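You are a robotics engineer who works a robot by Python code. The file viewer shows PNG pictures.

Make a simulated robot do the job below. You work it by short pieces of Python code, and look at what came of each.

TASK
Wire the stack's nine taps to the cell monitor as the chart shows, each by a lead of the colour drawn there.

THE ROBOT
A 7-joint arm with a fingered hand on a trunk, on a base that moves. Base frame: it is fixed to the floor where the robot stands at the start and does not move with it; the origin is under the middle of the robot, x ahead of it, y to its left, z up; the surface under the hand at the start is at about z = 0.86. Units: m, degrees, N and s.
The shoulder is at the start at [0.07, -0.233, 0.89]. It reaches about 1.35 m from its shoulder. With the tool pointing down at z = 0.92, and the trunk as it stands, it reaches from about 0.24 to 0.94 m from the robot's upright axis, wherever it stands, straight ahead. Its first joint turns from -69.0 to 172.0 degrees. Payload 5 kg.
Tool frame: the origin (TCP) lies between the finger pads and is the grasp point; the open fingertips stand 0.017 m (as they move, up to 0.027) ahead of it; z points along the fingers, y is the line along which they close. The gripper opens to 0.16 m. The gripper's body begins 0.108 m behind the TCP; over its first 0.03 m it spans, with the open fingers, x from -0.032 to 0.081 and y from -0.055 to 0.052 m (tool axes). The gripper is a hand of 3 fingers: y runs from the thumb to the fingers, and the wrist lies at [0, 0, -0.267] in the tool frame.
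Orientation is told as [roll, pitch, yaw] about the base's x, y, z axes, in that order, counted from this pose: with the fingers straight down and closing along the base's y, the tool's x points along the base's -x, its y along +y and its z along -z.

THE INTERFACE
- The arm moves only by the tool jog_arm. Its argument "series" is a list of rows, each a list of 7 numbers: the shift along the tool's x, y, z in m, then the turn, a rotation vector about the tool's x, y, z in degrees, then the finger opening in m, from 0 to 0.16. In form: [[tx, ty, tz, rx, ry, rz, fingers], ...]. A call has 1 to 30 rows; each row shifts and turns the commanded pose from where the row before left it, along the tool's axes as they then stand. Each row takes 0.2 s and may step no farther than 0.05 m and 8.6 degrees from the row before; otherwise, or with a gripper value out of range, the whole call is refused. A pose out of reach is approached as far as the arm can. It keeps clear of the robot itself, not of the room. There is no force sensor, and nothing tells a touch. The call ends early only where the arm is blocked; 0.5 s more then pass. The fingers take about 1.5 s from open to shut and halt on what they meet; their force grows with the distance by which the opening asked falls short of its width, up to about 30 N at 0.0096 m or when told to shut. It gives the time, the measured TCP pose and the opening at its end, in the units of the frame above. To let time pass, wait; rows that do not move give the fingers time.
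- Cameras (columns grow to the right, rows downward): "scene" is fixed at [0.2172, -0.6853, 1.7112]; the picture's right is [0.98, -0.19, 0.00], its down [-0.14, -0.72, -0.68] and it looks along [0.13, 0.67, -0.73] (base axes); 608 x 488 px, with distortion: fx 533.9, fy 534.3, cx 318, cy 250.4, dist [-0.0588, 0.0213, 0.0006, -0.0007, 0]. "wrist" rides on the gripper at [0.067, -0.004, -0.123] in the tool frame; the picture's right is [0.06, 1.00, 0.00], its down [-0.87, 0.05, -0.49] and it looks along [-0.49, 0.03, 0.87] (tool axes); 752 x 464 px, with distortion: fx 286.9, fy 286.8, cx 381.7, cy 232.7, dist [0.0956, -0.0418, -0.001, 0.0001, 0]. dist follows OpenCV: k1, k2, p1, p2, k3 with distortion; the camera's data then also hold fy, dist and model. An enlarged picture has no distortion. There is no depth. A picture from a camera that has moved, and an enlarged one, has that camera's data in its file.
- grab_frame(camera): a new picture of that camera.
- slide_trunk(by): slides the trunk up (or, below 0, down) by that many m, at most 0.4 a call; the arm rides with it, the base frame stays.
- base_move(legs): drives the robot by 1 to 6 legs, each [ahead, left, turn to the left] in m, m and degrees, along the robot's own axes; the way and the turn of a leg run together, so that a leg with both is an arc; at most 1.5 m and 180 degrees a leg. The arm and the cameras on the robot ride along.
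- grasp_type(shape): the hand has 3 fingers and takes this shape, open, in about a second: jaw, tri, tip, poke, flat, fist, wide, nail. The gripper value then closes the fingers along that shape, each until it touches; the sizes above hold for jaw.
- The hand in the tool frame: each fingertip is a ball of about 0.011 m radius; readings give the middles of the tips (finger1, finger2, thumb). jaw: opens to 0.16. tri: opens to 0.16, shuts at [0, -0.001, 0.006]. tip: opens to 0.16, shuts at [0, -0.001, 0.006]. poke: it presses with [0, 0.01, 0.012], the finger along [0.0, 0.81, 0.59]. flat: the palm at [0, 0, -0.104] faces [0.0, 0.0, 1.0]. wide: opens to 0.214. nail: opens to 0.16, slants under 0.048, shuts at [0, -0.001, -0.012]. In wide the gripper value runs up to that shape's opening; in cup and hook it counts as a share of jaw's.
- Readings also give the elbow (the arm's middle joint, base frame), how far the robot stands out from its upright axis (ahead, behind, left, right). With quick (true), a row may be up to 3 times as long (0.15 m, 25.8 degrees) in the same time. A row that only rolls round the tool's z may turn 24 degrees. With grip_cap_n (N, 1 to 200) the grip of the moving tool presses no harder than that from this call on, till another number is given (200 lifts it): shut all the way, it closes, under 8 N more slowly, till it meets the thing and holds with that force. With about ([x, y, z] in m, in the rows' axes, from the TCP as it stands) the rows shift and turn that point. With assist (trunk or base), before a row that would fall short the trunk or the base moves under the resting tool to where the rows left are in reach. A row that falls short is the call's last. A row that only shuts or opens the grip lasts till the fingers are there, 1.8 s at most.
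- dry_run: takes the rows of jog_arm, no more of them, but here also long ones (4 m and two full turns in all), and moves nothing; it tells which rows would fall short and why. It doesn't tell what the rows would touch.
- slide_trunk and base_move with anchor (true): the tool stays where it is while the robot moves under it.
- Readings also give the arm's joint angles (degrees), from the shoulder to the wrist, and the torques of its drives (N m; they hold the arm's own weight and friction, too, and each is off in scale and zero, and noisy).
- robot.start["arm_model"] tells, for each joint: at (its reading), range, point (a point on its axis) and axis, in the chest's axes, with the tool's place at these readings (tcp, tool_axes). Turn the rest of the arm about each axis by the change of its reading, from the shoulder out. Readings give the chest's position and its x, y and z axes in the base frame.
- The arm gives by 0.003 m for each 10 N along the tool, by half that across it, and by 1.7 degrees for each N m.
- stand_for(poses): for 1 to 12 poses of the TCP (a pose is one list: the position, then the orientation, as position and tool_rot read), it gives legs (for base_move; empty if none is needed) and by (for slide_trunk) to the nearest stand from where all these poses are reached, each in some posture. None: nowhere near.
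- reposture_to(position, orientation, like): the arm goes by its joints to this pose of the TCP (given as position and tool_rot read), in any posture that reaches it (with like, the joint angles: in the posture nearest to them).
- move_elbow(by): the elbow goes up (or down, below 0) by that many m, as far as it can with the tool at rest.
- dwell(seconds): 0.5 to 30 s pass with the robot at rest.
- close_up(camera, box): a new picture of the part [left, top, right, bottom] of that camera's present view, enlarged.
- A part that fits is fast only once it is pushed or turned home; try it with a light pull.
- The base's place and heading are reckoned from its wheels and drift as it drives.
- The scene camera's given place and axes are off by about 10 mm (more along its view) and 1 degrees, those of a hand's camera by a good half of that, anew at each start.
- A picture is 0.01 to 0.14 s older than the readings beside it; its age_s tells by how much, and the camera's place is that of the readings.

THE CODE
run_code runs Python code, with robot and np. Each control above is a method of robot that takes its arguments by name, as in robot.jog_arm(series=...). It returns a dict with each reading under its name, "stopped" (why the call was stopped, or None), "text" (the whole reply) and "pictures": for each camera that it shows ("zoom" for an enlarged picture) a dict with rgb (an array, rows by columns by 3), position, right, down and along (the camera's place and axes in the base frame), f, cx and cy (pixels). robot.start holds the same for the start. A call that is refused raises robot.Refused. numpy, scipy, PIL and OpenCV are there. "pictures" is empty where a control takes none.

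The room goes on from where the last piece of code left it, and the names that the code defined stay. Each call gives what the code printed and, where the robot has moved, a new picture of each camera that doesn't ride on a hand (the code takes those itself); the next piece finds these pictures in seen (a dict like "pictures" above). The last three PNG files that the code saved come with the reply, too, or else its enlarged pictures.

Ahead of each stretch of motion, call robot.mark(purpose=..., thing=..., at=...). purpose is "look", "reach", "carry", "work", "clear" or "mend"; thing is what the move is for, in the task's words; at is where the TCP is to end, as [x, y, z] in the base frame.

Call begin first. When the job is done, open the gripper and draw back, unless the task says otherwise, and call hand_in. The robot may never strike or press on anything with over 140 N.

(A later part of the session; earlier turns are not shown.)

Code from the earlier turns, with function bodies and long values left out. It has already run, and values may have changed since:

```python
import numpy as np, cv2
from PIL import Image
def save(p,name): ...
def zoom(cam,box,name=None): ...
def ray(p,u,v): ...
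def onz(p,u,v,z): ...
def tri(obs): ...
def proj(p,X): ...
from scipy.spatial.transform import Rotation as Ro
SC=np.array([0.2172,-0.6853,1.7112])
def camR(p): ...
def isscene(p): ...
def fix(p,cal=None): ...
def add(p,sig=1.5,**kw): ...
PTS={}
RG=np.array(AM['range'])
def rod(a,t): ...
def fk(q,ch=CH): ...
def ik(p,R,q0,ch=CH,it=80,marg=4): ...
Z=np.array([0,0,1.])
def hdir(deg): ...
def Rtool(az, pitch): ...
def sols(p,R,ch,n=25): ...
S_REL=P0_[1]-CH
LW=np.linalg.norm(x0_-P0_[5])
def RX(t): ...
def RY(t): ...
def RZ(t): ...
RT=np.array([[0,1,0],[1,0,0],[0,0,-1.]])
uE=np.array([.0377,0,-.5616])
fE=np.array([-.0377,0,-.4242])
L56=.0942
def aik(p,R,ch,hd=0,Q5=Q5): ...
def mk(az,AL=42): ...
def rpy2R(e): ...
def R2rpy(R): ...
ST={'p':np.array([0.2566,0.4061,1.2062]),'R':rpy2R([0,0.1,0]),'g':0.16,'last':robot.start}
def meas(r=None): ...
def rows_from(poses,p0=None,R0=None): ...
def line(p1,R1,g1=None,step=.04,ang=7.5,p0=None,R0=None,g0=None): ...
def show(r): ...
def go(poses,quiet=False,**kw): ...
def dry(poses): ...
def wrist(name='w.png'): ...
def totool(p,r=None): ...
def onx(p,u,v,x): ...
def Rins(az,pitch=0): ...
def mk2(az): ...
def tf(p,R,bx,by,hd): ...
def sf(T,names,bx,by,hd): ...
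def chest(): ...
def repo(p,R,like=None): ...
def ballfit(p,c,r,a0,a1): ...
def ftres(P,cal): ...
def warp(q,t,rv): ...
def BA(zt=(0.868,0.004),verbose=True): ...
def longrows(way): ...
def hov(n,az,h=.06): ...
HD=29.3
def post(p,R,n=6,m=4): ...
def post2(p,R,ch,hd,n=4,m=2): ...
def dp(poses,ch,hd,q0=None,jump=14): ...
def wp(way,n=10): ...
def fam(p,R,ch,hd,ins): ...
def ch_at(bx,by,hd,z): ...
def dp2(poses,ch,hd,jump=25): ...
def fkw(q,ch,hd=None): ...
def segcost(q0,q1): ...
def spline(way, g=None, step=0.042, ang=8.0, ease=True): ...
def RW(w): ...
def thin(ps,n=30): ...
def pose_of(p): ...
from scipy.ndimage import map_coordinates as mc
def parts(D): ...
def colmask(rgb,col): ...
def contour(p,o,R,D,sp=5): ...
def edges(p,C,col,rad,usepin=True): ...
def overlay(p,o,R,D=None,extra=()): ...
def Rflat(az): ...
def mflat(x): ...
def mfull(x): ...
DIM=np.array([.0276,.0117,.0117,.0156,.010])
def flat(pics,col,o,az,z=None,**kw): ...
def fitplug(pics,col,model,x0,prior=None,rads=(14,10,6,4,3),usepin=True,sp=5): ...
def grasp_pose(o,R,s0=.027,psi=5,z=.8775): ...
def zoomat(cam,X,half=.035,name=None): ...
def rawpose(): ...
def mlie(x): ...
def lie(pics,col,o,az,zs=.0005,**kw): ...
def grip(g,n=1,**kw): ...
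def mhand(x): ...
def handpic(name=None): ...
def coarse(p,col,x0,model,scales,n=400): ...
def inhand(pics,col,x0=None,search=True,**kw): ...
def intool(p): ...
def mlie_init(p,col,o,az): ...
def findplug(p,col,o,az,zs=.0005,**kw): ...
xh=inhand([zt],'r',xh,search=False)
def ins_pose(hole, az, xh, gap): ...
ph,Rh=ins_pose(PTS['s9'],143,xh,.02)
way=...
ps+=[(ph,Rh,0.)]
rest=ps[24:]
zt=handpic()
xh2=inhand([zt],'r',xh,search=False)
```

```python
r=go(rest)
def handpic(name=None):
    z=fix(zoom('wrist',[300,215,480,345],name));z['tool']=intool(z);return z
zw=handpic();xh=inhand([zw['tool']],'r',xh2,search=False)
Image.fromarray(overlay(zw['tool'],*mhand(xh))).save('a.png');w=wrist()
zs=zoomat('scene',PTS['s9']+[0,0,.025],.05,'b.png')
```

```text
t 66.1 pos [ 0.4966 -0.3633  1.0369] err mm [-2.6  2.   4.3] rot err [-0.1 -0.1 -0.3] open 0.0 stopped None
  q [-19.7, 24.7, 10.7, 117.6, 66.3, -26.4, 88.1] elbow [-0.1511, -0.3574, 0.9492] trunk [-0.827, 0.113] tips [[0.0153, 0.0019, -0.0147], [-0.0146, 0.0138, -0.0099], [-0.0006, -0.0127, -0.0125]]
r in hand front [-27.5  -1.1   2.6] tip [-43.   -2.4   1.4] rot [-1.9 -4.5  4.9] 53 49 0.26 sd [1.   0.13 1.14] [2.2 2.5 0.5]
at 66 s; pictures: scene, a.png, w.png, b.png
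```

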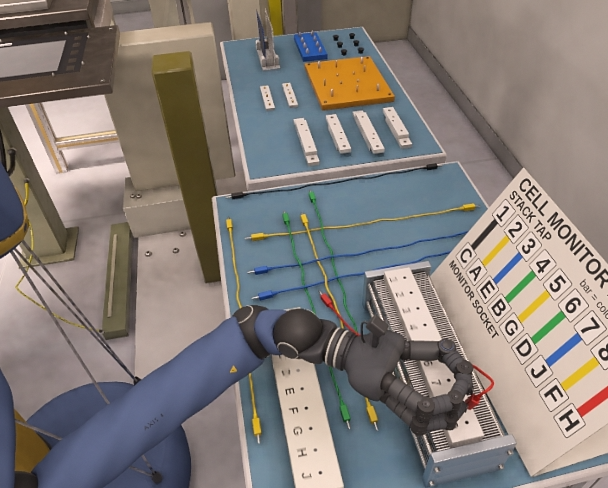

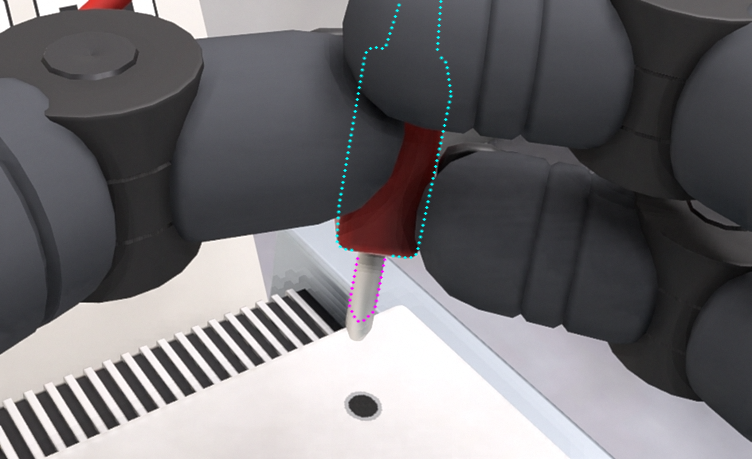

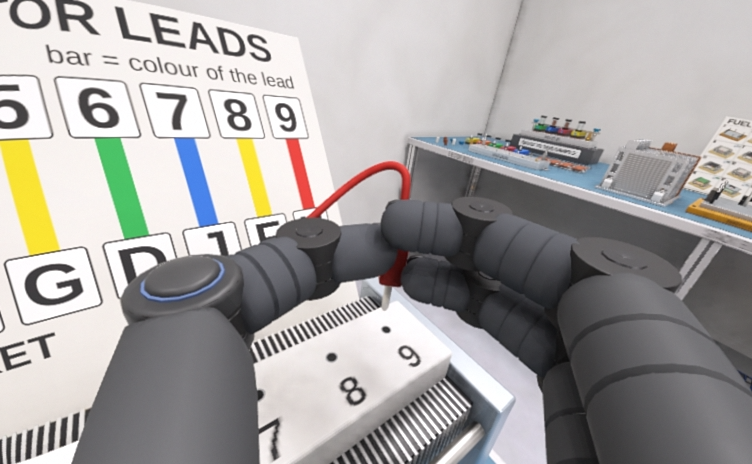

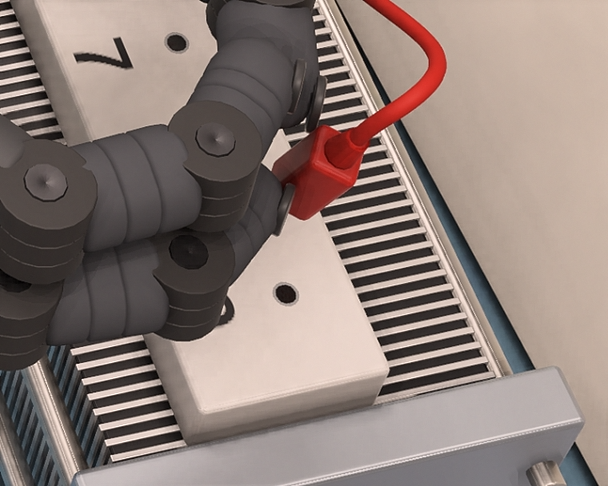

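```python
Pm,Rm=rawpose();print(Pm,(Pm-ST['p'])*1000)
def holefit(p,X,rad=.0031):
    # centre of the dark hole near the projection of X
    u=proj(p,X)[0];d=np.linalg.norm(np.array(X)-p['position']);r=int(max(12,2.6*rad*p['f']/d))
    g=cv2.GaussianBlur(p['rgb'].astype(np.float32).mean(2),(0,0),.8)
    x0,y0=max(0,int(u[0])-2*r),max(0,int(u[1])-2*r);sub=g[y0:int(u[1])+2*r,x0:int(u[0])+2*r]
    hi=np.percentile(sub,75);m=(sub<hi*.9).astype(np.uint8);n,lab,st,ce=cv2.connectedComponentsWithStats(m)
    best=None;area=np.pi*(rad*p['f']/d)**2
    for k in range(1,n):
        if not .2*area<st[k,4]<2*area: continue
        c=max(cv2.findContours((lab==k).astype(np.uint8),cv2.RETR_EXTERNAL,cv2.CHAIN_APPROX_NONE)[0],key=len)
        if len(c)<8: continue
        e=cv2.fitEllipse(c);fill=cv2.contourArea(c)/(np.pi*e[1][0]*e[1][1]/4+1e-9)
        dd=np.linalg.norm(np.array(e[0])+[x0,y0]-u)
        if fill>.93 and (best is None or dd<best[0]): best=(dd,np.array(e[0])+[x0,y0],e[1])
    return None if best is None else (best[1],max(best[2])*d/p['f'])
print(holefit(zw,PTS['s9']),proj(zw,PTS['s9']),holefit(zs,PTS['s9']),proj(zs,PTS['s9']))
print('hole by wrist',onz(zw,*holefit(zw,PTS['s9'])[0],PTS['s9'][2]),'by scene',onz(zs,*holefit(zs,PTS['s9'])[0],PTS['s9'][2]))
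print(tri([(zw,*holefit(zw,PTS['s9'])[0]),(zs,*holefit(zs,PTS['s9'])[0])]))
def scene_in_tool(p,P,R):
    q={k:v for k,v in p.items() if k not in('tool',)}
    q['position']=R.T@(np.array(p['position'])-P)
    for k in ('right','down','along'): q[k]=R.T@np.array(p[k])
    return q
st_=scene_in_tool(zs,Pm,Rm)
for ry in (-.2,-.4):
    x0=np.array([-.027,-.001,-.001,0,ry,.09])
    x,info=fitplug([zw['tool']],'r',mhand,x0,prior=lambda x:(x-x0)/np.array([.004,.004,.004,.2,.3,.15]),rads=(22,14,10,6,4,3));print(x[:3]*1000,np.degrees(x[3:]),info)
    x,info=fitplug([zw['tool'],st_],'r',mhand,x,prior=lambda x:(x-x0)/np.array([.004,.004,.004,.2,.3,.15]),rads=(22,14,10,6,4,3));print(x[:3]*1000,np.degrees(x[3:]),info)
Image.fromarray(overlay(zw['tool'],*mhand(x))).save('a.png');Image.fromarray(overlay(st_,*mhand(x),extra=ST['last']['fingertips'])).save('b.png')
```

```text
[ 0.4972 -0.3631  1.0356] [-2.0052  2.2065  3.013 ]
(array([362.6311, 405.845 ]), np.float64(0.006722741350998967)) [[354.532  400.5554]] (array([285.1985, 293.5781]), np.float64(0.007470912352041888)) [[285.9094 293.2216]]
hole by wrist [ 0.5    -0.3694  0.9714] by scene [ 0.5014 -0.369   0.9714]
(array([ 0.5007, -0.3694,  0.9715]), [np.float64(0.0006626964579621728), np.float64(0.0006626964579623751)])
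[-26.5185  -1.3847  -0.1972] [  0.261  -17.7555   6.6748] {'n': 65, 'inl': 62, 'med': 0.16, 'sd': array([0.0014, 0.0002, 0.0016, 0.0532, 0.0255, 0.008 ])}
[-24.5207  -1.6054  -2.4481] [ -0.2004 -16.9187   6.0587] {'n': 89, 'inl': 83, 'med': 0.33, 'sd': array([0.0002, 0.0001, 0.0002, 0.0371, 0.0132, 0.0044])}
[-26.8225  -1.3727   0.1305] [  0.4099 -18.3956   6.6738] {'n': 64, 'inl': 61, 'med': 0.15, 'sd': array([0.0014, 0.0001, 0.0015, 0.0529, 0.0267, 0.0079])}
[-24.505   -1.5986  -2.4325] [ -0.5035 -16.9287   6.0576] {'n': 88, 'inl': 81, 'med': 0.32, 'sd': array([0.0002, 0.0001, 0.0002, 0.0386, 0.0125, 0.0044])}
at 66 s; pictures: a.png, b.png
```

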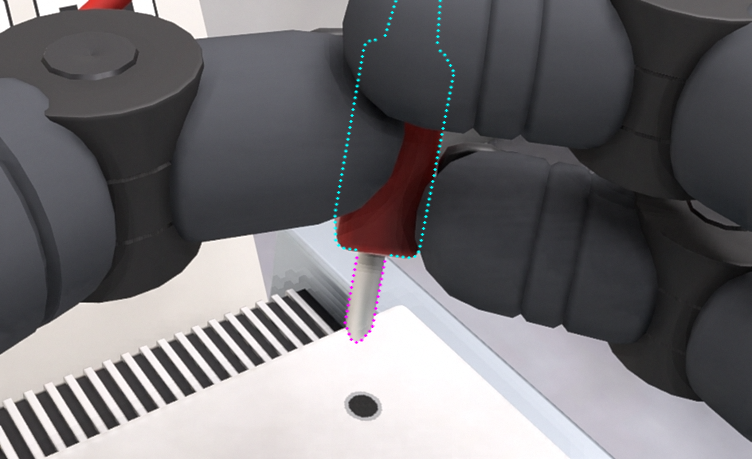

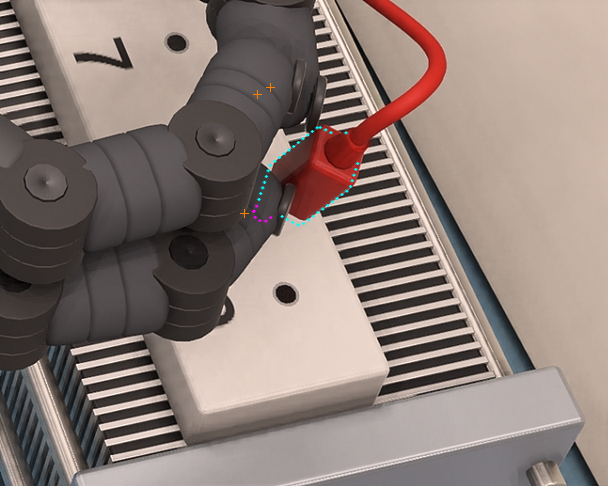

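```python
def anchor(p,H):
    h=holefit(p,H)
    if h is None: print('  no hole seen in',('scene' if np.linalg.norm(p['position']-SC)<.1 else 'wrist'));return dict(p),False
    o,d=ray(p,*h[0]);e=(H-o)-((H-o)@d)*d;q=dict(p);q['position']=p['position']+e;return q,True
def worldfit(name,col,xh,zw,zs,Pm,Rm,sig=(.004,.004,.004,.2,.25,.15),rads=(18,12,8,5,3)):
    H=PTS[name];a,ka=anchor(zw,H);b,kb=anchor(zs,H)
    P2=Pm+a['position']-zw['position']
    model=lambda x:(P2+Rm@x[:3],Rm@Ro.from_rotvec(x[3:]).as_matrix(),DIM)
    x,info=fitplug([a],col,model,xh,prior=lambda x:(x-xh)/np.array(sig),rads=rads)
    x1=x.copy()
    x,info=fitplug([a,b],col,model,x,prior=lambda x:(x-xh)/np.array(sig),rads=rads)
    o,R,_=model(x);tip=o-R[:,0]*DIM[3]
    print('hand',np.round(x[:3]*1000,1),np.round(np.degrees(x[3:]),1),'(wrist only',np.round(x1[:3]*1000,1),np.round(np.degrees(x1[3:]),1),')',info['n'],info['inl'],info['med'],'anchor',np.round((a['position']-zw['position'])*1000,1),np.round((b['position']-zs['position'])*1000,1))
    print('tip-hole mm',np.round((tip-H)*1000,1),'front-hole',np.round((o-H)*1000,1),'lean deg',np.round(np.degrees(R[:2,0]),1))
    Image.fromarray(overlay(a,o,R,extra=[H])).save('a.png');Image.fromarray(overlay(b,o,R,extra=[H])).save('b.png')
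    return x,tip-H,R[:,0]
def look(name,col,xh,**kw):
    zw=handpic();Pm,Rm=pose_of(zoom('wrist',[0,0,752,464]));zs=zoomat('scene',PTS[name]+[0,0,.022],.045)
    return worldfit(name,col,xh,zw,zs,Pm,Rm,**kw)
xh,dt,ax=worldfit('s9','r',x,zw,zs,Pm,Rm)
robot.mark(purpose='work',thing='red lead into tap 9',at=[0.50,-0.368,0.997])
r=go(line(ST['p']-dt+[0,0,.003],ST['R'],0.,step=.012))
xh,dt,ax=look('s9','r',xh)
```

```text
hand [-24.7  -1.6  -2.2] [ -0.1 -16.8   6.2] (wrist only [-26.   -1.4  -0.8] [  0.2 -17.5   6.5] ) 107 101 0.33 anchor [1.3 0.7 0.4] [0.2 0.  0.1]
tip-hole mm [-6.7 10.6 24.7] front-hole [-4.   7.5 39.8] lean deg [  9.9 -11.1]
t 67.2 pos [ 0.5044 -0.3711  1.0182] err mm [-1.5  4.7  7.3] rot err [ 0.1 -0.5 -0.3] open 0.0 stopped None
  q [-20.0, 25.5, 10.7, 114.3, 65.0, -25.6, 92.3] elbow [-0.1537, -0.3645, 0.9523] trunk [-0.827, 0.113] tips [[0.0153, 0.0019, -0.0147], [-0.0146, 0.0138, -0.0099], [-0.0006, -0.0127, -0.0125]]
  no hole seen in wrist
  no hole seen in scene
hand [-24.9  -1.6  -2.1] [ -0.2 -16.5   6.2] (wrist only [-26.4  -1.4  -0.4] [ -0.1 -17.9   6.6] ) 97 83 0.33 anchor [0. 0. 0.] [0. 0. 0.]
tip-hole mm [0.6 2.  5.9] front-hole [ 3.1 -1.  21. ] lean deg [  9.2 -11.3]
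at 67 s; pictures: scene, a.png, b.png
```

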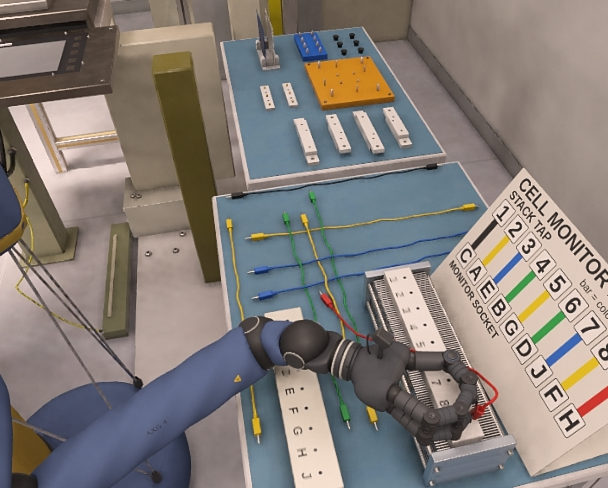

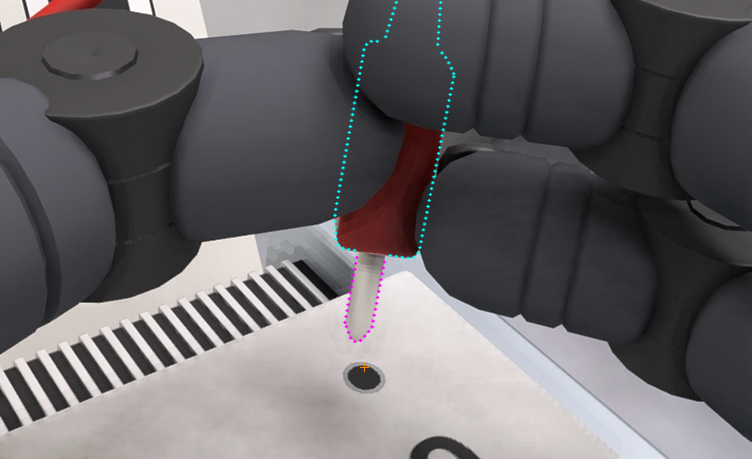

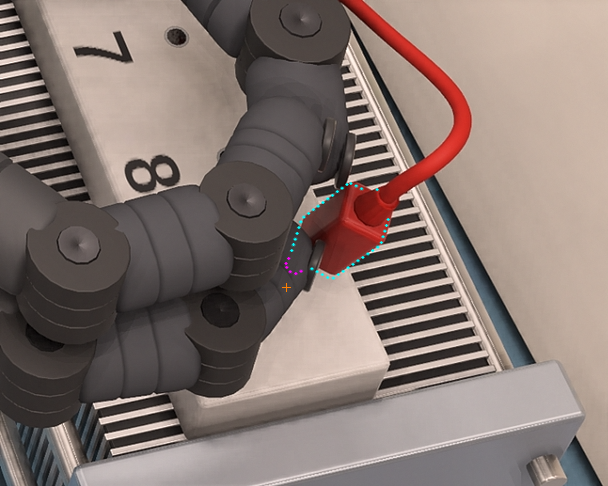

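```python
print(ST['last']['text'])
def holefit(p,X,rad=.00335,rs=.005,thr=4):
    u=proj(p,X)[0];a=np.radians(np.arange(0,360,7.5));C=np.c_[np.cos(a),np.sin(a),0*a]
    ring=lambda r:proj(p,X+C*r)-u
    ro,ri,rc=ring(rad+.0005),ring(rad-.0004),ring(.0016)
    g=np.log(cv2.GaussianBlur(p['rgb'].astype(np.float32).mean(2),(0,0),.7)+10)
    d=np.linalg.norm(np.array(X)-p['position']);R=rs*p['f']/d;best=np.zeros(2)
    for step,R_ in ((1.,R),(.2,1.2)):
        s=np.arange(-R_,R_+.01,step);S=np.stack(np.meshgrid(s,s),-1).reshape(-1,2)+best
        f=lambda r:mc(g,[(u[1]+S[:,1:2]+r[:,1]),(u[0]+S[:,0:1]+r[:,0])],order=1,mode='nearest')
        o,i=f(ro),f(ri);e=np.clip(o-i,-.02,.2);sc=e.mean(1)
        k=sc.argmax();best=S[k]
    frac=(e[k]>.04).mean()
    return (u+best,frac) if frac>.55 else None
zw=handpic();Pm,Rm=rawpose();zs=zoomat('scene',PTS['s9']+[0,0,.022],.045)
print(Pm,(Pm-ST['p'])*1000,holefit(zw,PTS['s9']),holefit(zs,PTS['s9']))
xh,dt,ax=worldfit('s9','r',xh,zw,zs,Pm,Rm)
```

```text
time: 67.2
position: [0.5044, -0.3711, 1.0182]
tool_rot: [126.6, 86.3, -90.7]
opening: 0.0
shape: nail
fingertips: [[0.0153, 0.0019, -0.0147], [-0.0146, 0.0138, -0.0099], [-0.0006, -0.0127, -0.0125]]
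joint angles: [-20.0, 25.5, 10.7, 114.3, 65.0, -25.6, 92.3]
joint torques: [-11.89, 19.35, 7.45, -4.66, -0.38, 1.53, -0.09]
elbow: [-0.1537, -0.3645, 0.9523]
joints allow a turn about the tool's z of: [90.0, -270.0]
trunk travel left (down, up): [-0.827, 0.113]
robot x, y, heading: [-0.3247, 0.0869, 29.3]
stands out: [0.557, 0.28, 0.28, 0.825]
chest position: [-0.3274, 0.0864, 1.4374]
chest axes: [[0.8731, 0.4876, 0.0005], [-0.4876, 0.8731, 0.0011], [0.0001, -0.0013, 1.0]]
[ 0.5054 -0.3709  1.0173] [-0.5044  4.9311  6.4471] (array([363.2876, 376.8717]), np.float64(1.0)) (array([301.8002, 275.0124]), np.float64(0.5833333333333334))
hand [-24.5  -1.6  -2.5] [ -0.7 -16.5   6.1] (wrist only [-26.5  -1.4  -0.2] [ -0.  -18.1   6.6] ) 88 77 0.32 anchor [ 0.8 -0.6  1. ] [-4.3 -1.2 -2.2]
tip-hole mm [1.1 1.8 7.3] front-hole [ 3.6 -1.3 22.4] lean deg [  9.2 -11.2]
at 67 s; pictures: a.png, b.png
```

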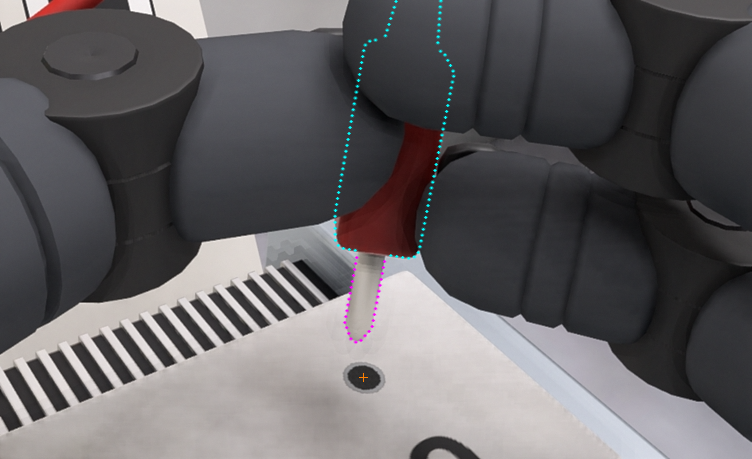

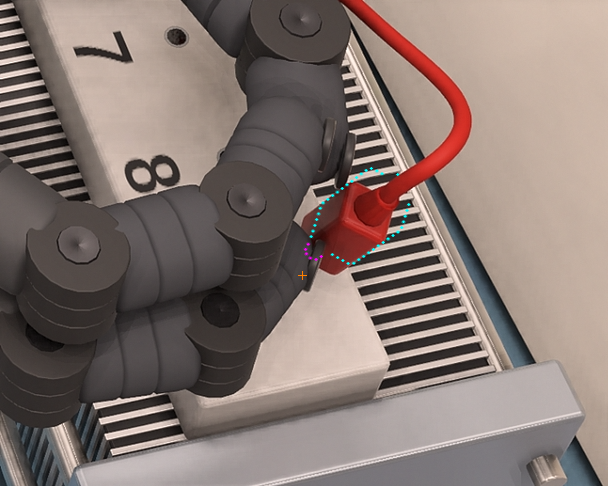

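```python
def worldfit(name,col,xh,zw,zs,Pm,Rm,sig=(.004,.004,.004,.2,.25,.15),rads=(18,12,8,5,3),usescene=True):
    H=PTS[name];h=holefit(zw,H);a=dict(zw)
    if h is not None and h[1]>.7:
        o,d=ray(zw,*h[0]);a['position']=zw['position']+(H-o)-((H-o)@d)*d
    else: print('  hole not seen by wrist')
    b=zs;P2=Pm+a['position']-zw['position']
    model=lambda x:(P2+Rm@x[:3],Rm@Ro.from_rotvec(x[3:]).as_matrix(),DIM)
    pr=lambda x:(x-xh)/np.array(sig)
    x,info=fitplug([a],col,model,xh,prior=pr,rads=rads);x1=x.copy()
    if usescene: x,info=fitplug([a,b],col,model,x,prior=pr,rads=rads)
    o,R,_=model(x);tip=o-R[:,0]*DIM[3]
    print('hand',np.round(x[:3]*1000,1),np.round(np.degrees(x[3:]),1),'(wrist only',np.round(x1[:3]*1000,1),np.round(np.degrees(x1[3:]),1),')',info['n'],info['inl'],info['med'],'anchor',np.round((a['position']-zw['position'])*1000,1),'sd',np.round(info['sd'][:3]*1000,1))
    print('tip-hole mm',np.round((tip-H)*1000,1),'front-hole',np.round((o-H)*1000,1),'lean deg',np.round(np.degrees(R[:2,0]),1),'tcp',P2)
    Image.fromarray(overlay(a,o,R,extra=[H])).save('a.png');Image.fromarray(overlay(b,o,R,extra=[H])).save('b.png')
    return x,tip-H,R[:,0]
def look(name,col,xh,**kw):
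    zw=handpic();Pm,Rm=rawpose();zs=zoomat('scene',PTS[name]+[0,0,.022],.045)
    return worldfit(name,col,xh,zw,zs,Pm,Rm,**kw)
xh,dt,ax=look('s9','r',xh)
def nudge(d,R=None,g=None,hold=1,step=.006,**kw):
    ps=line(ST['p']+np.array(d),ST['R'] if R is None else R,g,step=step);return go(ps+[ps[-1]]*hold,**kw)
r=nudge(-dt+[0,0,.0008])
xh,dt,ax=look('s9','r',xh)
```

```text
hand [-24.4  -1.6  -2.6] [ -0.6 -16.7   6.1] (wrist only [-26.1  -1.4  -0.7] [ -0.2 -17.7   6.6] ) 105 97 0.34 anchor [ 0.8 -0.6  1. ] sd [0.2 0.1 0.2]
tip-hole mm [0.9 1.9 7.4] front-hole [ 3.5 -1.2 22.5] lean deg [  9.4 -11.3] tcp [ 0.5062 -0.3715  1.0183]
time: 68.1
position: [0.5041, -0.3726, 1.0217]
tool_rot: [136.9, 86.6, -80.1]
opening: 0.0
shape: nail
fingertips: [[0.0153, 0.0019, -0.0147], [-0.0146, 0.0138, -0.0099], [-0.0006, -0.0127, -0.0125]]
joint angles: [-19.9, 25.4, 10.9, 114.4, 64.7, -25.4, 92.9]
joint torques: [-5.31, 26.65, 13.9, -2.21, 0.31, 1.6, -0.08]
elbow: [-0.153, -0.3668, 0.9477]
joints allow a turn about the tool's z of: [90.0, -270.0]
trunk travel left (down, up): [-0.828, 0.112]
robot x, y, heading: [-0.3248, 0.0868, 29.2]
stands out: [0.558, 0.28, 0.28, 0.825]
chest position: [-0.3285, 0.0869, 1.4363]
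chest axes: [[0.8735, 0.4869, 0.0007], [-0.4869, 0.8735, 0.0007], [-0.0003, -0.0009, 1.0]]
stopped in row 3: the arm was blocked; the commanded pose is now the measured one
hand [-24.7  -1.6  -2.3] [ -0.2 -16.7   6.2] (wrist only [-26.1  -1.4  -0.6] [ -1.3 -17.8   6.6] ) 110 101 0.27 anchor [2.2 1.4 0.6] sd [0.2 0.1 0.1]
tip-hole mm [1.8 2.2 9.1] front-hole [ 4.2 -1.  24.2] lean deg [  8.8 -11.5] tcp [ 0.5064 -0.3711  1.0203]
at 68 s; pictures: scene, a.png, b.png
```

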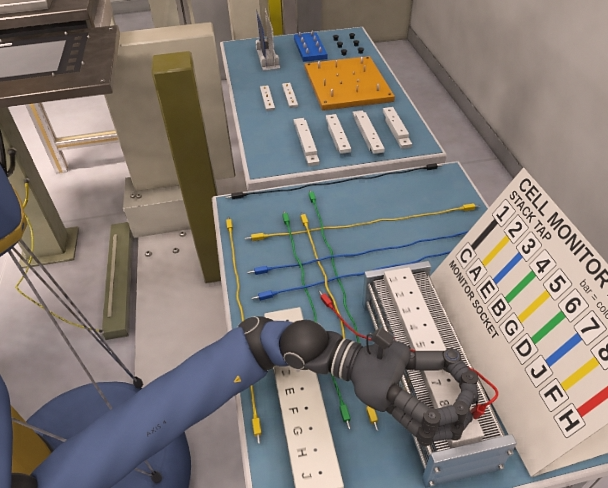

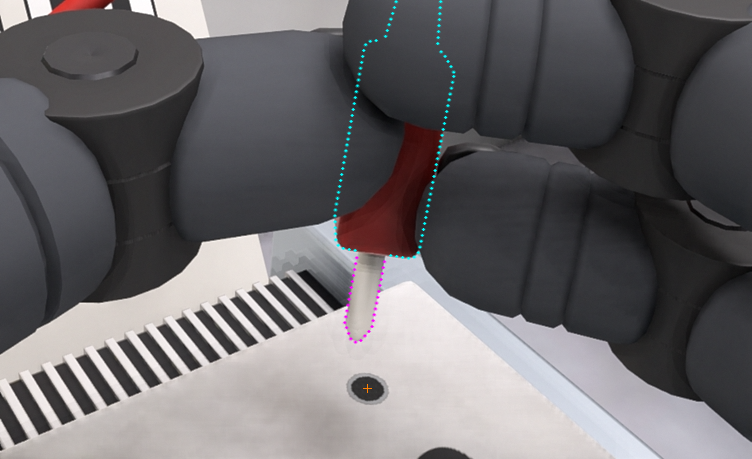

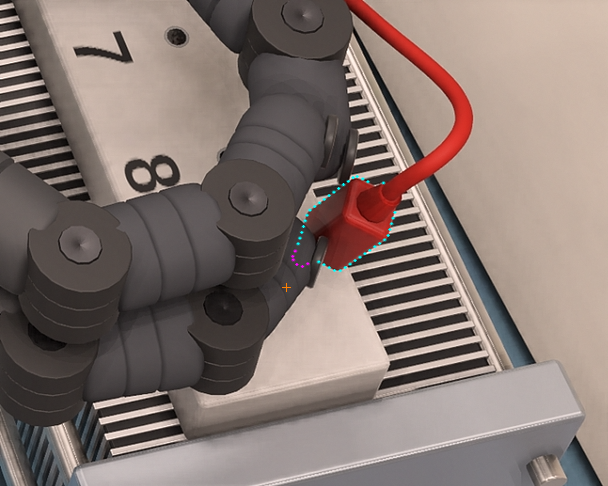

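```python
q=np.array(ST['last']['joint angles']);X,R,E,W=fkw(q,chest());print(X,E,W,R[:,2])
s1=robot.grab_frame(camera='scene')['pictures']['scene'];F=fix(s1)
print(proj(F,E),proj(F,W))
zoom('scene',[0,300,230,488],'a.png');zoom('scene',[190,270,420,450],'b.png')
dtau=np.array([-11.89,19.35,7.45,-4.66,-0.38,1.53,-0.09])-np.array([-5.31,26.65,13.9,-2.21,0.31,1.6,-0.08])
def jac(q,X):
    J=[];q=np.radians(q);R=RZ(np.radians(np.array(HD)));S=chest()+R@S_REL
    R1=R@RY(-q[0]);R2=R1@RX(-q[1]);R3=R2@RZ(-q[2]);E=S+R3@uE;R4=R3@RY(-q[3]);P5=E+R4@fE;R5=R4@RX(-q[4]);W=P5+R5@[0,0,-L56];R6=R5@RY(-q[5])
    return np.array([np.cross(-a,X-p) for a,p in [(R[:,1],S),(R1[:,0],S),(R2[:,2],S),(R3[:,1],E),(R4[:,0],P5),(R5[:,1],W),(R6[:,2],W)]]),P5
P5=jac(q,X)[1];print('P5',P5)
for nm,Xc,nj in [('elbow',E-[0,0,.08],4),('midfore',(E+P5)/2,4),('P5',P5,4),('W',W,5),('palm',X-.14*R[:,2],7),('tcp',X,7)]:
    J=jac(q,Xc)[0];J[nj:]=0;Fc=np.linalg.lstsq(J,-dtau,rcond=None)[0];print(nm,Fc,J@Fc+dtau)
```

```text
[ 0.5042 -0.3716  1.0215] [-0.1529 -0.3658  0.95  ] [ 0.291  -0.2117  1.0099] [ 0.7992 -0.5995  0.0433]
[[  4.2393 523.258 ]] [[303.8465 345.8483]]
P5 [ 0.2222 -0.1647  0.9661]
elbow [15.9507 44.59   98.2091] [ 0.2329  0.5378 -5.3694 -0.     -0.69   -0.07   -0.01  ]
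midfore [13.1765 -2.393  17.6969] [-0.296   1.3887 -2.7836  0.     -0.69   -0.07   -0.01  ]
P5 [10.9278 -6.1331 12.2299] [ 0.0235 -0.11    0.0972 -0.     -0.69   -0.07   -0.01  ]
W [10.4506 -6.1252 11.7271] [-0.1497  0.0661  0.0484  0.0552 -0.7215 -0.07   -0.01  ]
palm [ 9.76   -6.0091  9.843 ] [-0.5234  0.3575 -0.1086 -0.1027 -0.7287  1.1206 -0.01  ]
tcp [ 9.5442 -6.1382  7.9763] [-0.9143  0.4797 -0.2357 -0.5193 -0.7318  1.9362 -0.01  ]
at 68 s; pictures: a.png, b.png
```

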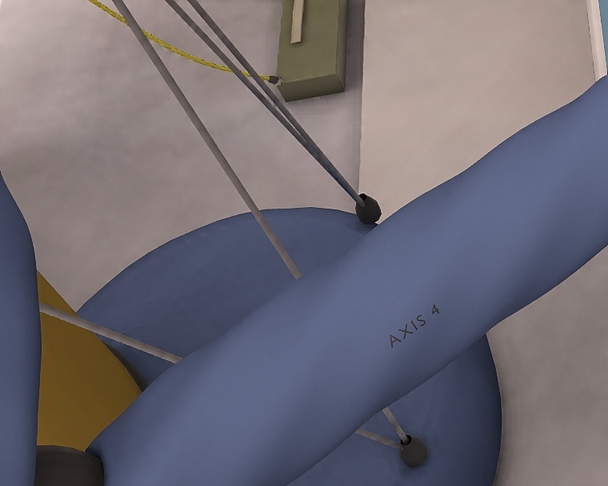

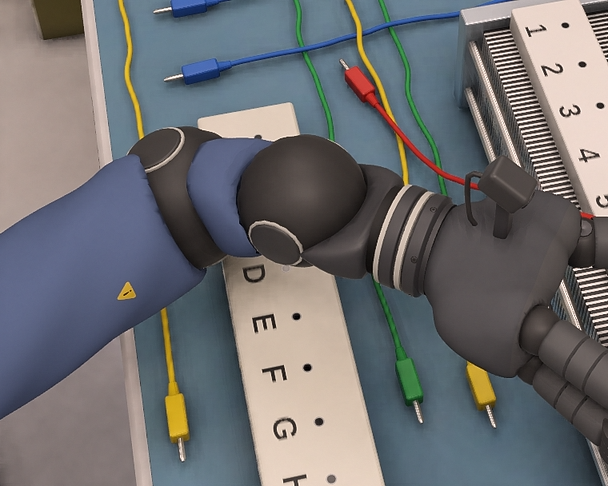

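```python
def fkall(q,ch=None,hd=None):
    ch=chest() if ch is None else ch;hd=HD if hd is None else hd
    q=np.radians(q);R=RZ(np.radians(np.array(float(hd))));S=ch+R@S_REL
    R1=R@RY(-q[0]);R2=R1@RX(-q[1]);R3=R2@RZ(-q[2]);E=S+R3@uE;R4=R3@RY(-q[3]);P5=E+R4@fE;R5=R4@RX(-q[4]);W=P5+R5@[0,0,-L56];R6=R5@RY(-q[5]);R7=R6@RZ(-q[6])@RT
    X=W+LW*R7[:,2];AP=[(R[:,1],S),(R1[:,0],S),(R2[:,2],S),(R3[:,1],E),(R4[:,0],P5),(R5[:,1],W),(R6[:,2],W)]
    J=np.array([np.r_[np.cross(-a,X-p),-a] for a,p in AP]).T
    return dict(X=X,R=R7,S=S,E=E,P5=P5,W=W,J=J)
BOX={'table':([.165,-.46,0],[.82,.365,.863]),'monitor':([.242,-.395,.86],[.313,-.056,.907]),'stack':([.438,-.42,.86],[.57,-.03,.957]),'strip':([.467,-.395,.9],[.521,-.058,.9714]),'side':([.25,.4,0],[.9,1.3,.9]),'panel':([-.7,.72,.85],[-.04,1.2,1.15]),'post':([.02,.74,0],[.16,.92,1.05]),'cam':([.14,-.76,1.63],[.3,-.61,1.8])}
def bdist(P,b): return np.linalg.norm(np.maximum(np.maximum(np.array(b[0])-P,P-np.array(b[1])),0),axis=-1)
def clear(f):
    t=np.linspace(0,1,9)[:,None]
    P=np.r_[f['E']+(f['P5']-f['E'])*t,[f['W'],f['X']-.2*f['R'][:,2],f['X']-.14*f['R'][:,2]],f['S']+(f['E']-f['S'])*t[4:]]
    r=np.r_[np.linspace(.085,.064,9),.052,.045,.036,[.085]*5]
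    d={k:(bdist(P,b)-r).min() for k,b in BOX.items()}
    tt=np.clip(((P[:,0]-.605)*.125+(P[:,2]-.86)*.28)/(.125**2+.28**2),0,1)
    d['chart']=(np.linalg.norm(P-np.c_[.605+.125*tt,np.clip(P[:,1],-.44,-.02),.86+.28*tt],axis=1)-r).min()
    k=min(d,key=d.get);return round(d[k]*1000),k
def predict(poses,q=None,verbose=True,ch=None,hd=None):
    q=np.array(ST['last']['joint angles'] if q is None else q,float);worst=(999,'')
    for ps_ in poses:
        p,R=ps_[:2]
        for it in range(8):
            f=fkall(q,ch,hd);e=np.r_[p-f['X'],Ro.from_matrix(R@f['R'].T).as_rotvec()]
            m=np.minimum(q-RG[:,0],RG[:,1]-q);w=np.clip(m/25,.03,1)
            Jw=f['J']*w;q=q+np.degrees(w*(Jw.T@np.linalg.solve(Jw@Jw.T+1e-5*np.eye(6),e)))*(.6 if it<3 else 1)
        worst=min(worst,clear(fkall(q,ch,hd)))
    f=fkall(q,ch,hd)
    if verbose: print('pred q',np.round(q),'E',np.round(f['E'],2),'P5',np.round(f['P5'],3),'end',clear(f),'worst',worst)
    return q
print(clear(fkall(q)))
tipw=PTS['s9']+dt
for daz in (20,32,40):
    Rz=Ro.from_rotvec([0,0,np.radians(daz)]).as_matrix();p1=tipw+Rz@(ST['p']-tipw)-dt+[0,0,.005]
    ps=line(p1,Rz@ST['R']);predict(ps+[(p1-[0,0,.022],Rz@ST['R'])])
```

```text
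(-2, 'monitor')
pred q [-37.  36.  13. 114.  48. -20. 119.] E [-0.2  -0.49  1.05] P5 [ 0.161 -0.287  0.953] end (25, 'monitor') worst (9, 'monitor')
pred q [-45.  41.  17. 112.  40. -12. 132.] E [-0.2  -0.55  1.12] P5 [ 0.148 -0.356  0.966] end (25, 'monitor') worst (9, 'monitor')
pred q [-50.  44.  20. 110.  36.  -5. 138.] E [-0.2  -0.57  1.16] P5 [ 0.147 -0.398  0.975] end (25, 'monitor') worst (9, 'monitor')
at 68 s; pictures: none, as the robot has not moved
```

```python
Rz=Ro.from_rotvec([0,0,np.radians(22)]).as_matrix();p1=tipw+Rz@(ST['p']-tipw)-dt+[0,0,.006]
ps=line(p1,Rz@ST['R'],ang=6);r=go(ps+[ps[-1]]);print(clear(fkall(np.array(r['joint angles']))))
xh,dt,ax=look('s9','r',xh)
```

```text
t 70.0 pos [ 0.509  -0.3764  1.0159] err mm [ 4.5 -2.3 -2.7] rot err [-0.1  0.2 -0.5] open 0.0 stopped None
  q [-38.2, 36.6, 15.8, 115.9, 45.8, -20.8, 119.7] elbow [-0.2008, -0.5014, 1.0659] trunk [-0.828, 0.112] tips [[0.0153, 0.0019, -0.0147], [-0.0148, 0.0151, -0.0078], [0.0, -0.0102, -0.0127]]
(40, 'monitor')
hand [-23.7  -0.4  -0.5] [  0.7 -12.7   2.5] (wrist only [-23.9  -0.2  -1.1] [  4.8 -16.    5.3] ) 71 58 0.38 anchor [0.9 2.  0.1] sd [0.3 0.1 0.3]
tip-hole mm [ 6.9 -5.2  4.1] front-hole [ 9.6 -6.  19.5] lean deg [10.  -2.9] tcp [ 0.511  -0.3742  1.0145]
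at 70 s; pictures: scene, a.png, b.png
```

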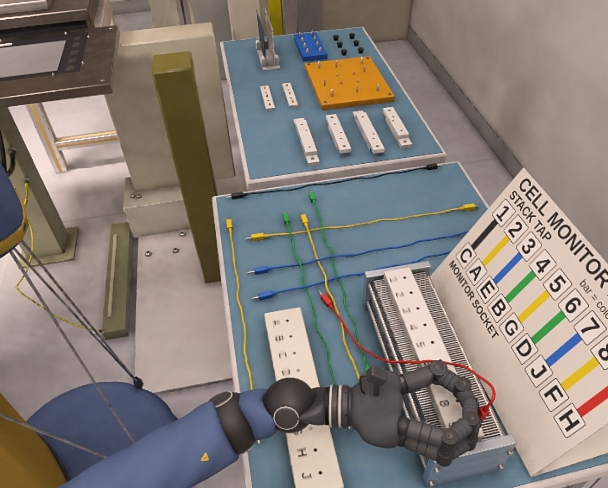

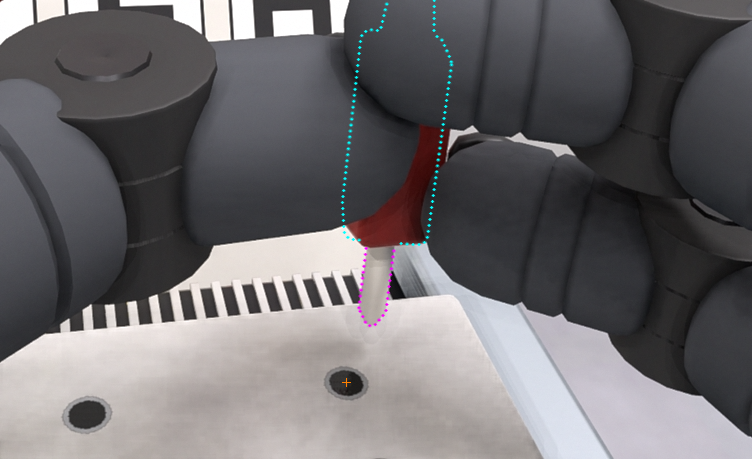

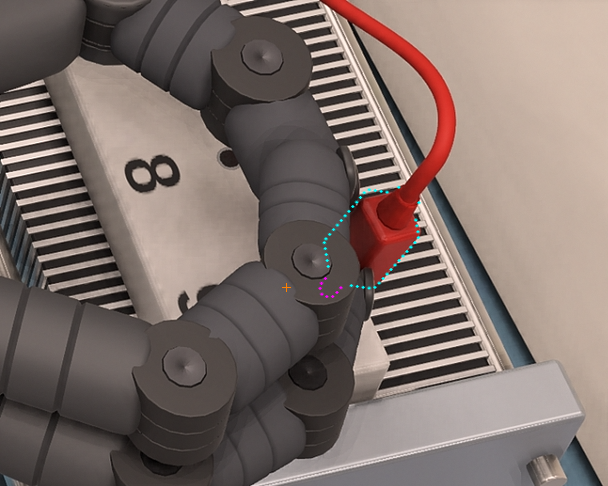

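```python
zw=handpic();Pm,Rm=rawpose();zs=zoomat('scene',PTS['s9']+[0,0,.022],.045)
for rx in (-.4,.3,.55):
    x0=xh.copy();x0[3]=rx;x0[4]=-.27
    out=worldfit('s9','r',x0,zw,zs,Pm,Rm,sig=(.004,.004,.004,.3,.25,.15))
    import shutil;shutil.copy('b.png','b%d.png'%int(rx*10+4))
Image.fromarray(np.hstack([np.array(Image.open('b%d.png'%k))[120:340,270:470] for k in (0,7,9)])).resize((1200,440)).save('c.png')
```

```text
hand [-24.   -0.3  -0.3] [ 14.2 -11.5   4.5] (wrist only [-23.1  -0.1  -0.9] [  0.5 -13.4   4.8] ) 83 72 0.36 anchor [0.9 2.1 0.1] sd [0.3 0.1 0.3]
tip-hole mm [ 7.3 -5.2  3.8] front-hole [ 9.8 -6.1 19.2] lean deg [ 9.1 -3.1] tcp [ 0.511  -0.3742  1.0145]
hand [-24.3  -0.3  -0.2] [ 18.  -11.1   4.6] (wrist only [-24.5  -0.3   0.2] [ 16.  -11.5   4.5] ) 84 74 0.4 anchor [0.9 2.1 0.1] sd [0.3 0.1 0.3]
tip-hole mm [ 7.6 -5.3  3.5] front-hole [10.  -6.1 18.9] lean deg [ 8.9 -2.9] tcp [ 0.511  -0.3742  1.0145]
hand [-24.4  -0.3  -0. ] [ 20.4 -10.8   4.7] (wrist only [-25.2  -0.3   1. ] [ 20.3 -11.2   4.8] ) 83 77 0.39 anchor [0.9 2.1 0.1] sd [0.3 0.1 0.3]
tip-hole mm [ 7.8 -5.4  3.3] front-hole [10.1 -6.2 18.7] lean deg [ 8.7 -2.7] tcp [ 0.511  -0.3742  1.0145]
at 70 s; pictures: b.png, b9.png, c.png
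```

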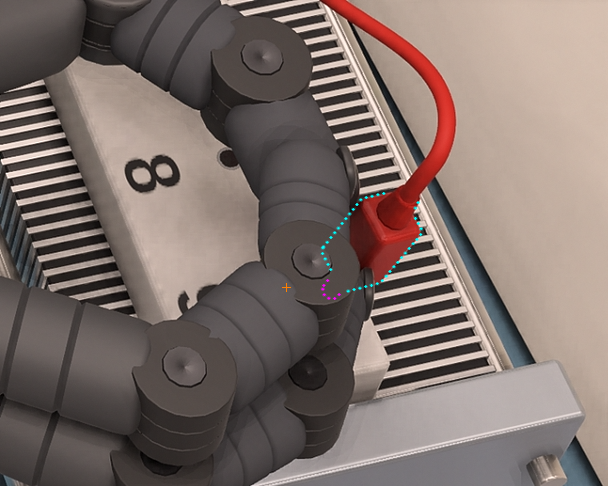

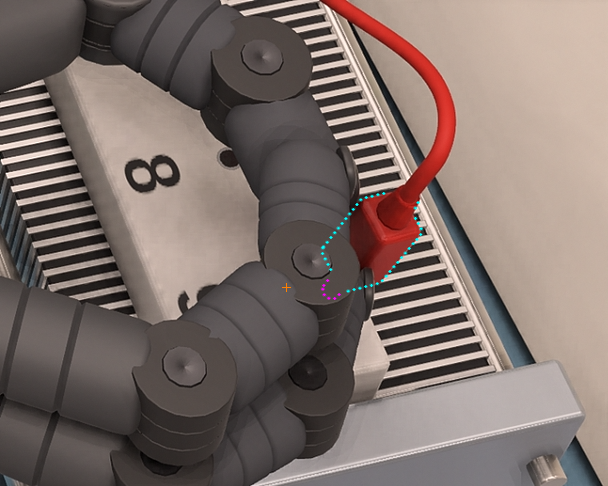

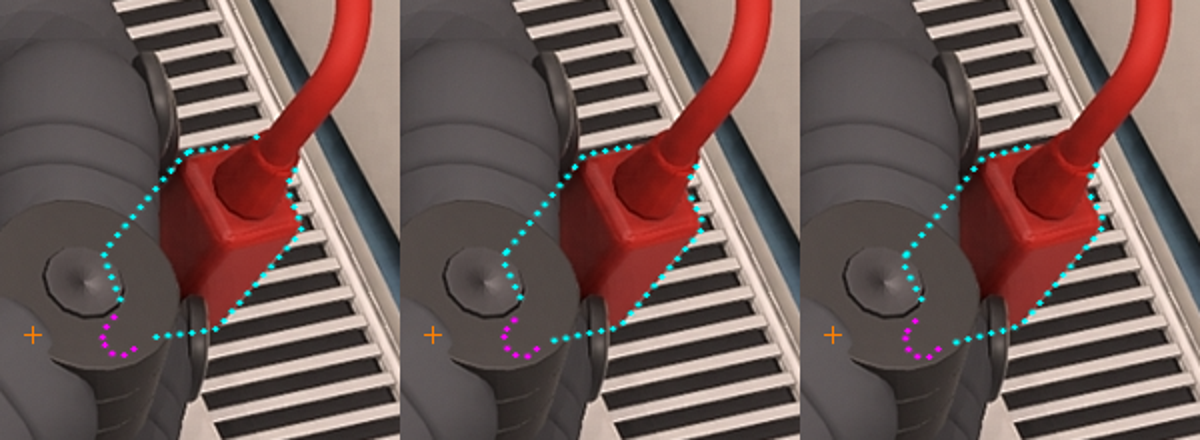

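```python
xh,dt,ax=out
r=nudge(-dt+[0,0,.0015],hold=0,step=.012)
xh,dt,ax=look('s9','r',xh,sig=(.004,.004,.004,.3,.25,.15))
```

```text
t 70.7 pos [ 0.4996 -0.3702  1.0127] err mm [ 2.9 -1.6 -4.1] rot err [-0.1  0.2 -0.4] open 0.0 stopped None
  q [-38.6, 35.8, 15.4, 116.7, 46.2, -20.4, 118.8] elbow [-0.2081, -0.4984, 1.0651] trunk [-0.828, 0.112] tips [[0.0147, 0.0024, -0.0141], [-0.0148, 0.0146, -0.0073], [-0.0005, -0.0109, -0.0122]]
hand [-24.5  -0.9   0.1] [ 10.3 -12.7   5.5] (wrist only [-25.7  -0.8   1.5] [ 12.1 -13.4   5.8] ) 89 76 0.41 anchor [1.  2.3 0.1] sd [0.2 0.1 0.2]
tip-hole mm [-2.2  1.2  2.1] front-hole [ 0.5 -0.1 17.4] lean deg [ 9.8 -4.6] tcp [ 0.5011 -0.3686  1.0133]
at 71 s; pictures: scene, a.png, b.png
```

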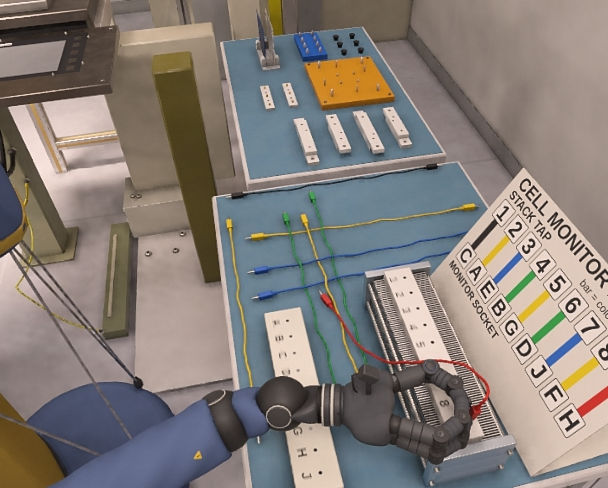

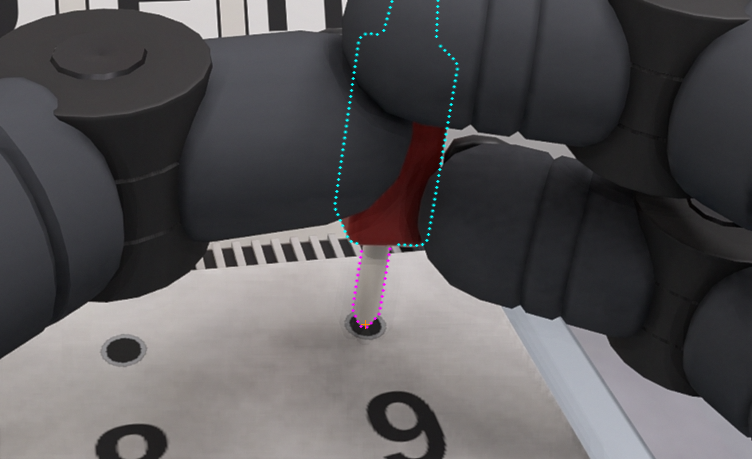

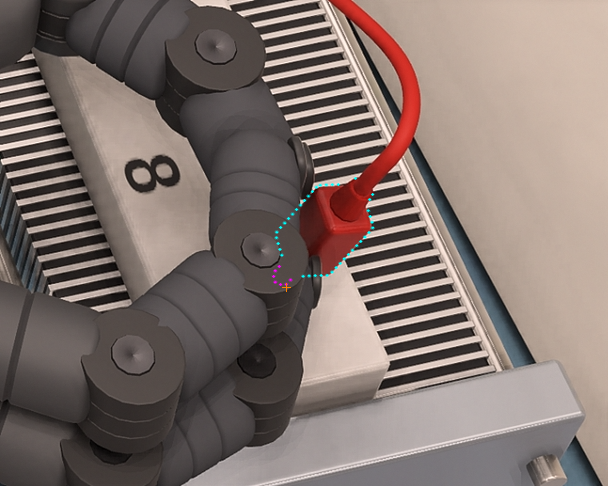

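```python
p0=ST['p'];R=ST['R']
r=go([(p0-dt*1.05,R,0.),(p0-dt*1.05-ax*.0025,R,0.),(p0-dt*1.05-ax*.005,R,0.)])
xh,dt,ax=look('s9','r',xh,sig=(.004,.004,.004,.3,.25,.15),rads=(10,8,5,3))
```

```text
t 71.5 pos [ 0.502  -0.3706  1.0078] err mm [ 3.9 -1.1 -1.9] rot err [-0.2  0.1 -0.4] open 0.0 stopped None
  q [-38.1, 35.6, 15.1, 115.9, 46.2, -19.8, 118.9] elbow [-0.2099, -0.4971, 1.0621] trunk [-0.828, 0.112] tips [[0.0151, 0.0023, -0.0152], [-0.0151, 0.0126, -0.01], [0.0003, -0.011, -0.0115]]
hand [-24.4  -0.7   0.1] [ -2.3 -10.2   3.4] (wrist only [-24.8  -0.6   1. ] [-2.7 -6.5  3. ] ) 81 67 0.4 anchor [2.1 2.1 1.4] sd [0.2 0.1 0.2]
tip-hole mm [ 1.5 -0.6 -4.2] front-hole [ 3.4 -1.5 11.3] lean deg [ 7.  -3.1] tcp [ 0.504  -0.3698  1.007 ]
at 72 s; pictures: scene, a.png, b.png
```

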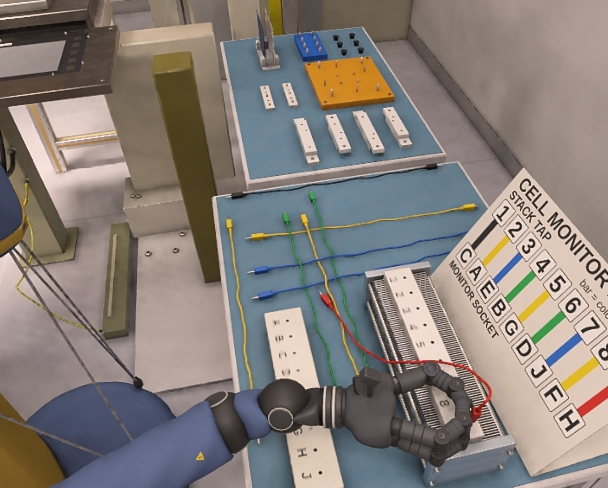

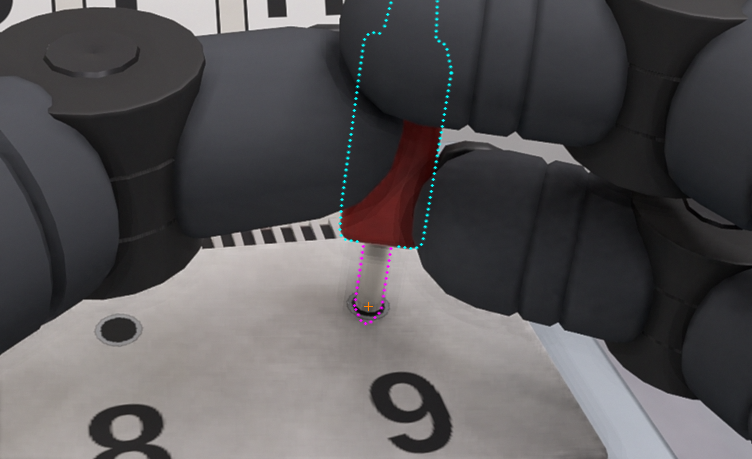

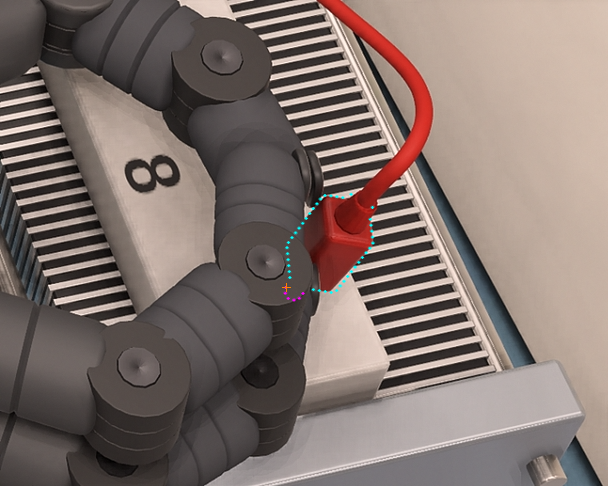

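```python
p0=ST['p'];R=ST['R']
r=go([(p0+[-.002,.0009,-.0015],R,0.),(p0+[-.004,.0018,-.0035],R,0.),(p0+[-.0045,.002,-.006],R,0.)])
xh,dt,ax=look('s9','r',xh,sig=(.004,.004,.004,.3,.25,.15),rads=(10,8,5,3));print(r['joint torques'])
```

```text
t 72.7 pos [ 0.4992 -0.3678  0.999 ] err mm [ 5.6 -0.3 -4.7] rot err [-0.2  0.2 -0.4] open 0.0 stopped None
  q [-37.9, 35.0, 14.6, 115.6, 46.3, -19.1, 118.7] elbow [-0.2113, -0.49, 1.0577] trunk [-0.828, 0.112] tips [[0.0151, 0.0023, -0.0152], [-0.0152, 0.0024, -0.0169], [0.0003, -0.0098, -0.0109]]
  hole not seen by wrist
hand [-25.4  -2.1   2.7] [-23.5  -0.4   8.4] (wrist only [-24.1  -1.6   0.4] [-1.8 -7.4  2.2] ) 38 36 0.23 anchor [0. 0. 0.] sd [0.4 0.2 0.3]
tip-hole mm [  2.3   2.6 -13.4] front-hole [0.9 1.3 2. ] lean deg [-5.1 -4.6] tcp [ 0.4986 -0.3676  0.9988]
[-7.04, 22.47, 13.32, 12.33, 2.55, 0.79, -0.11]
at 73 s; pictures: scene, a.png, b.png
```

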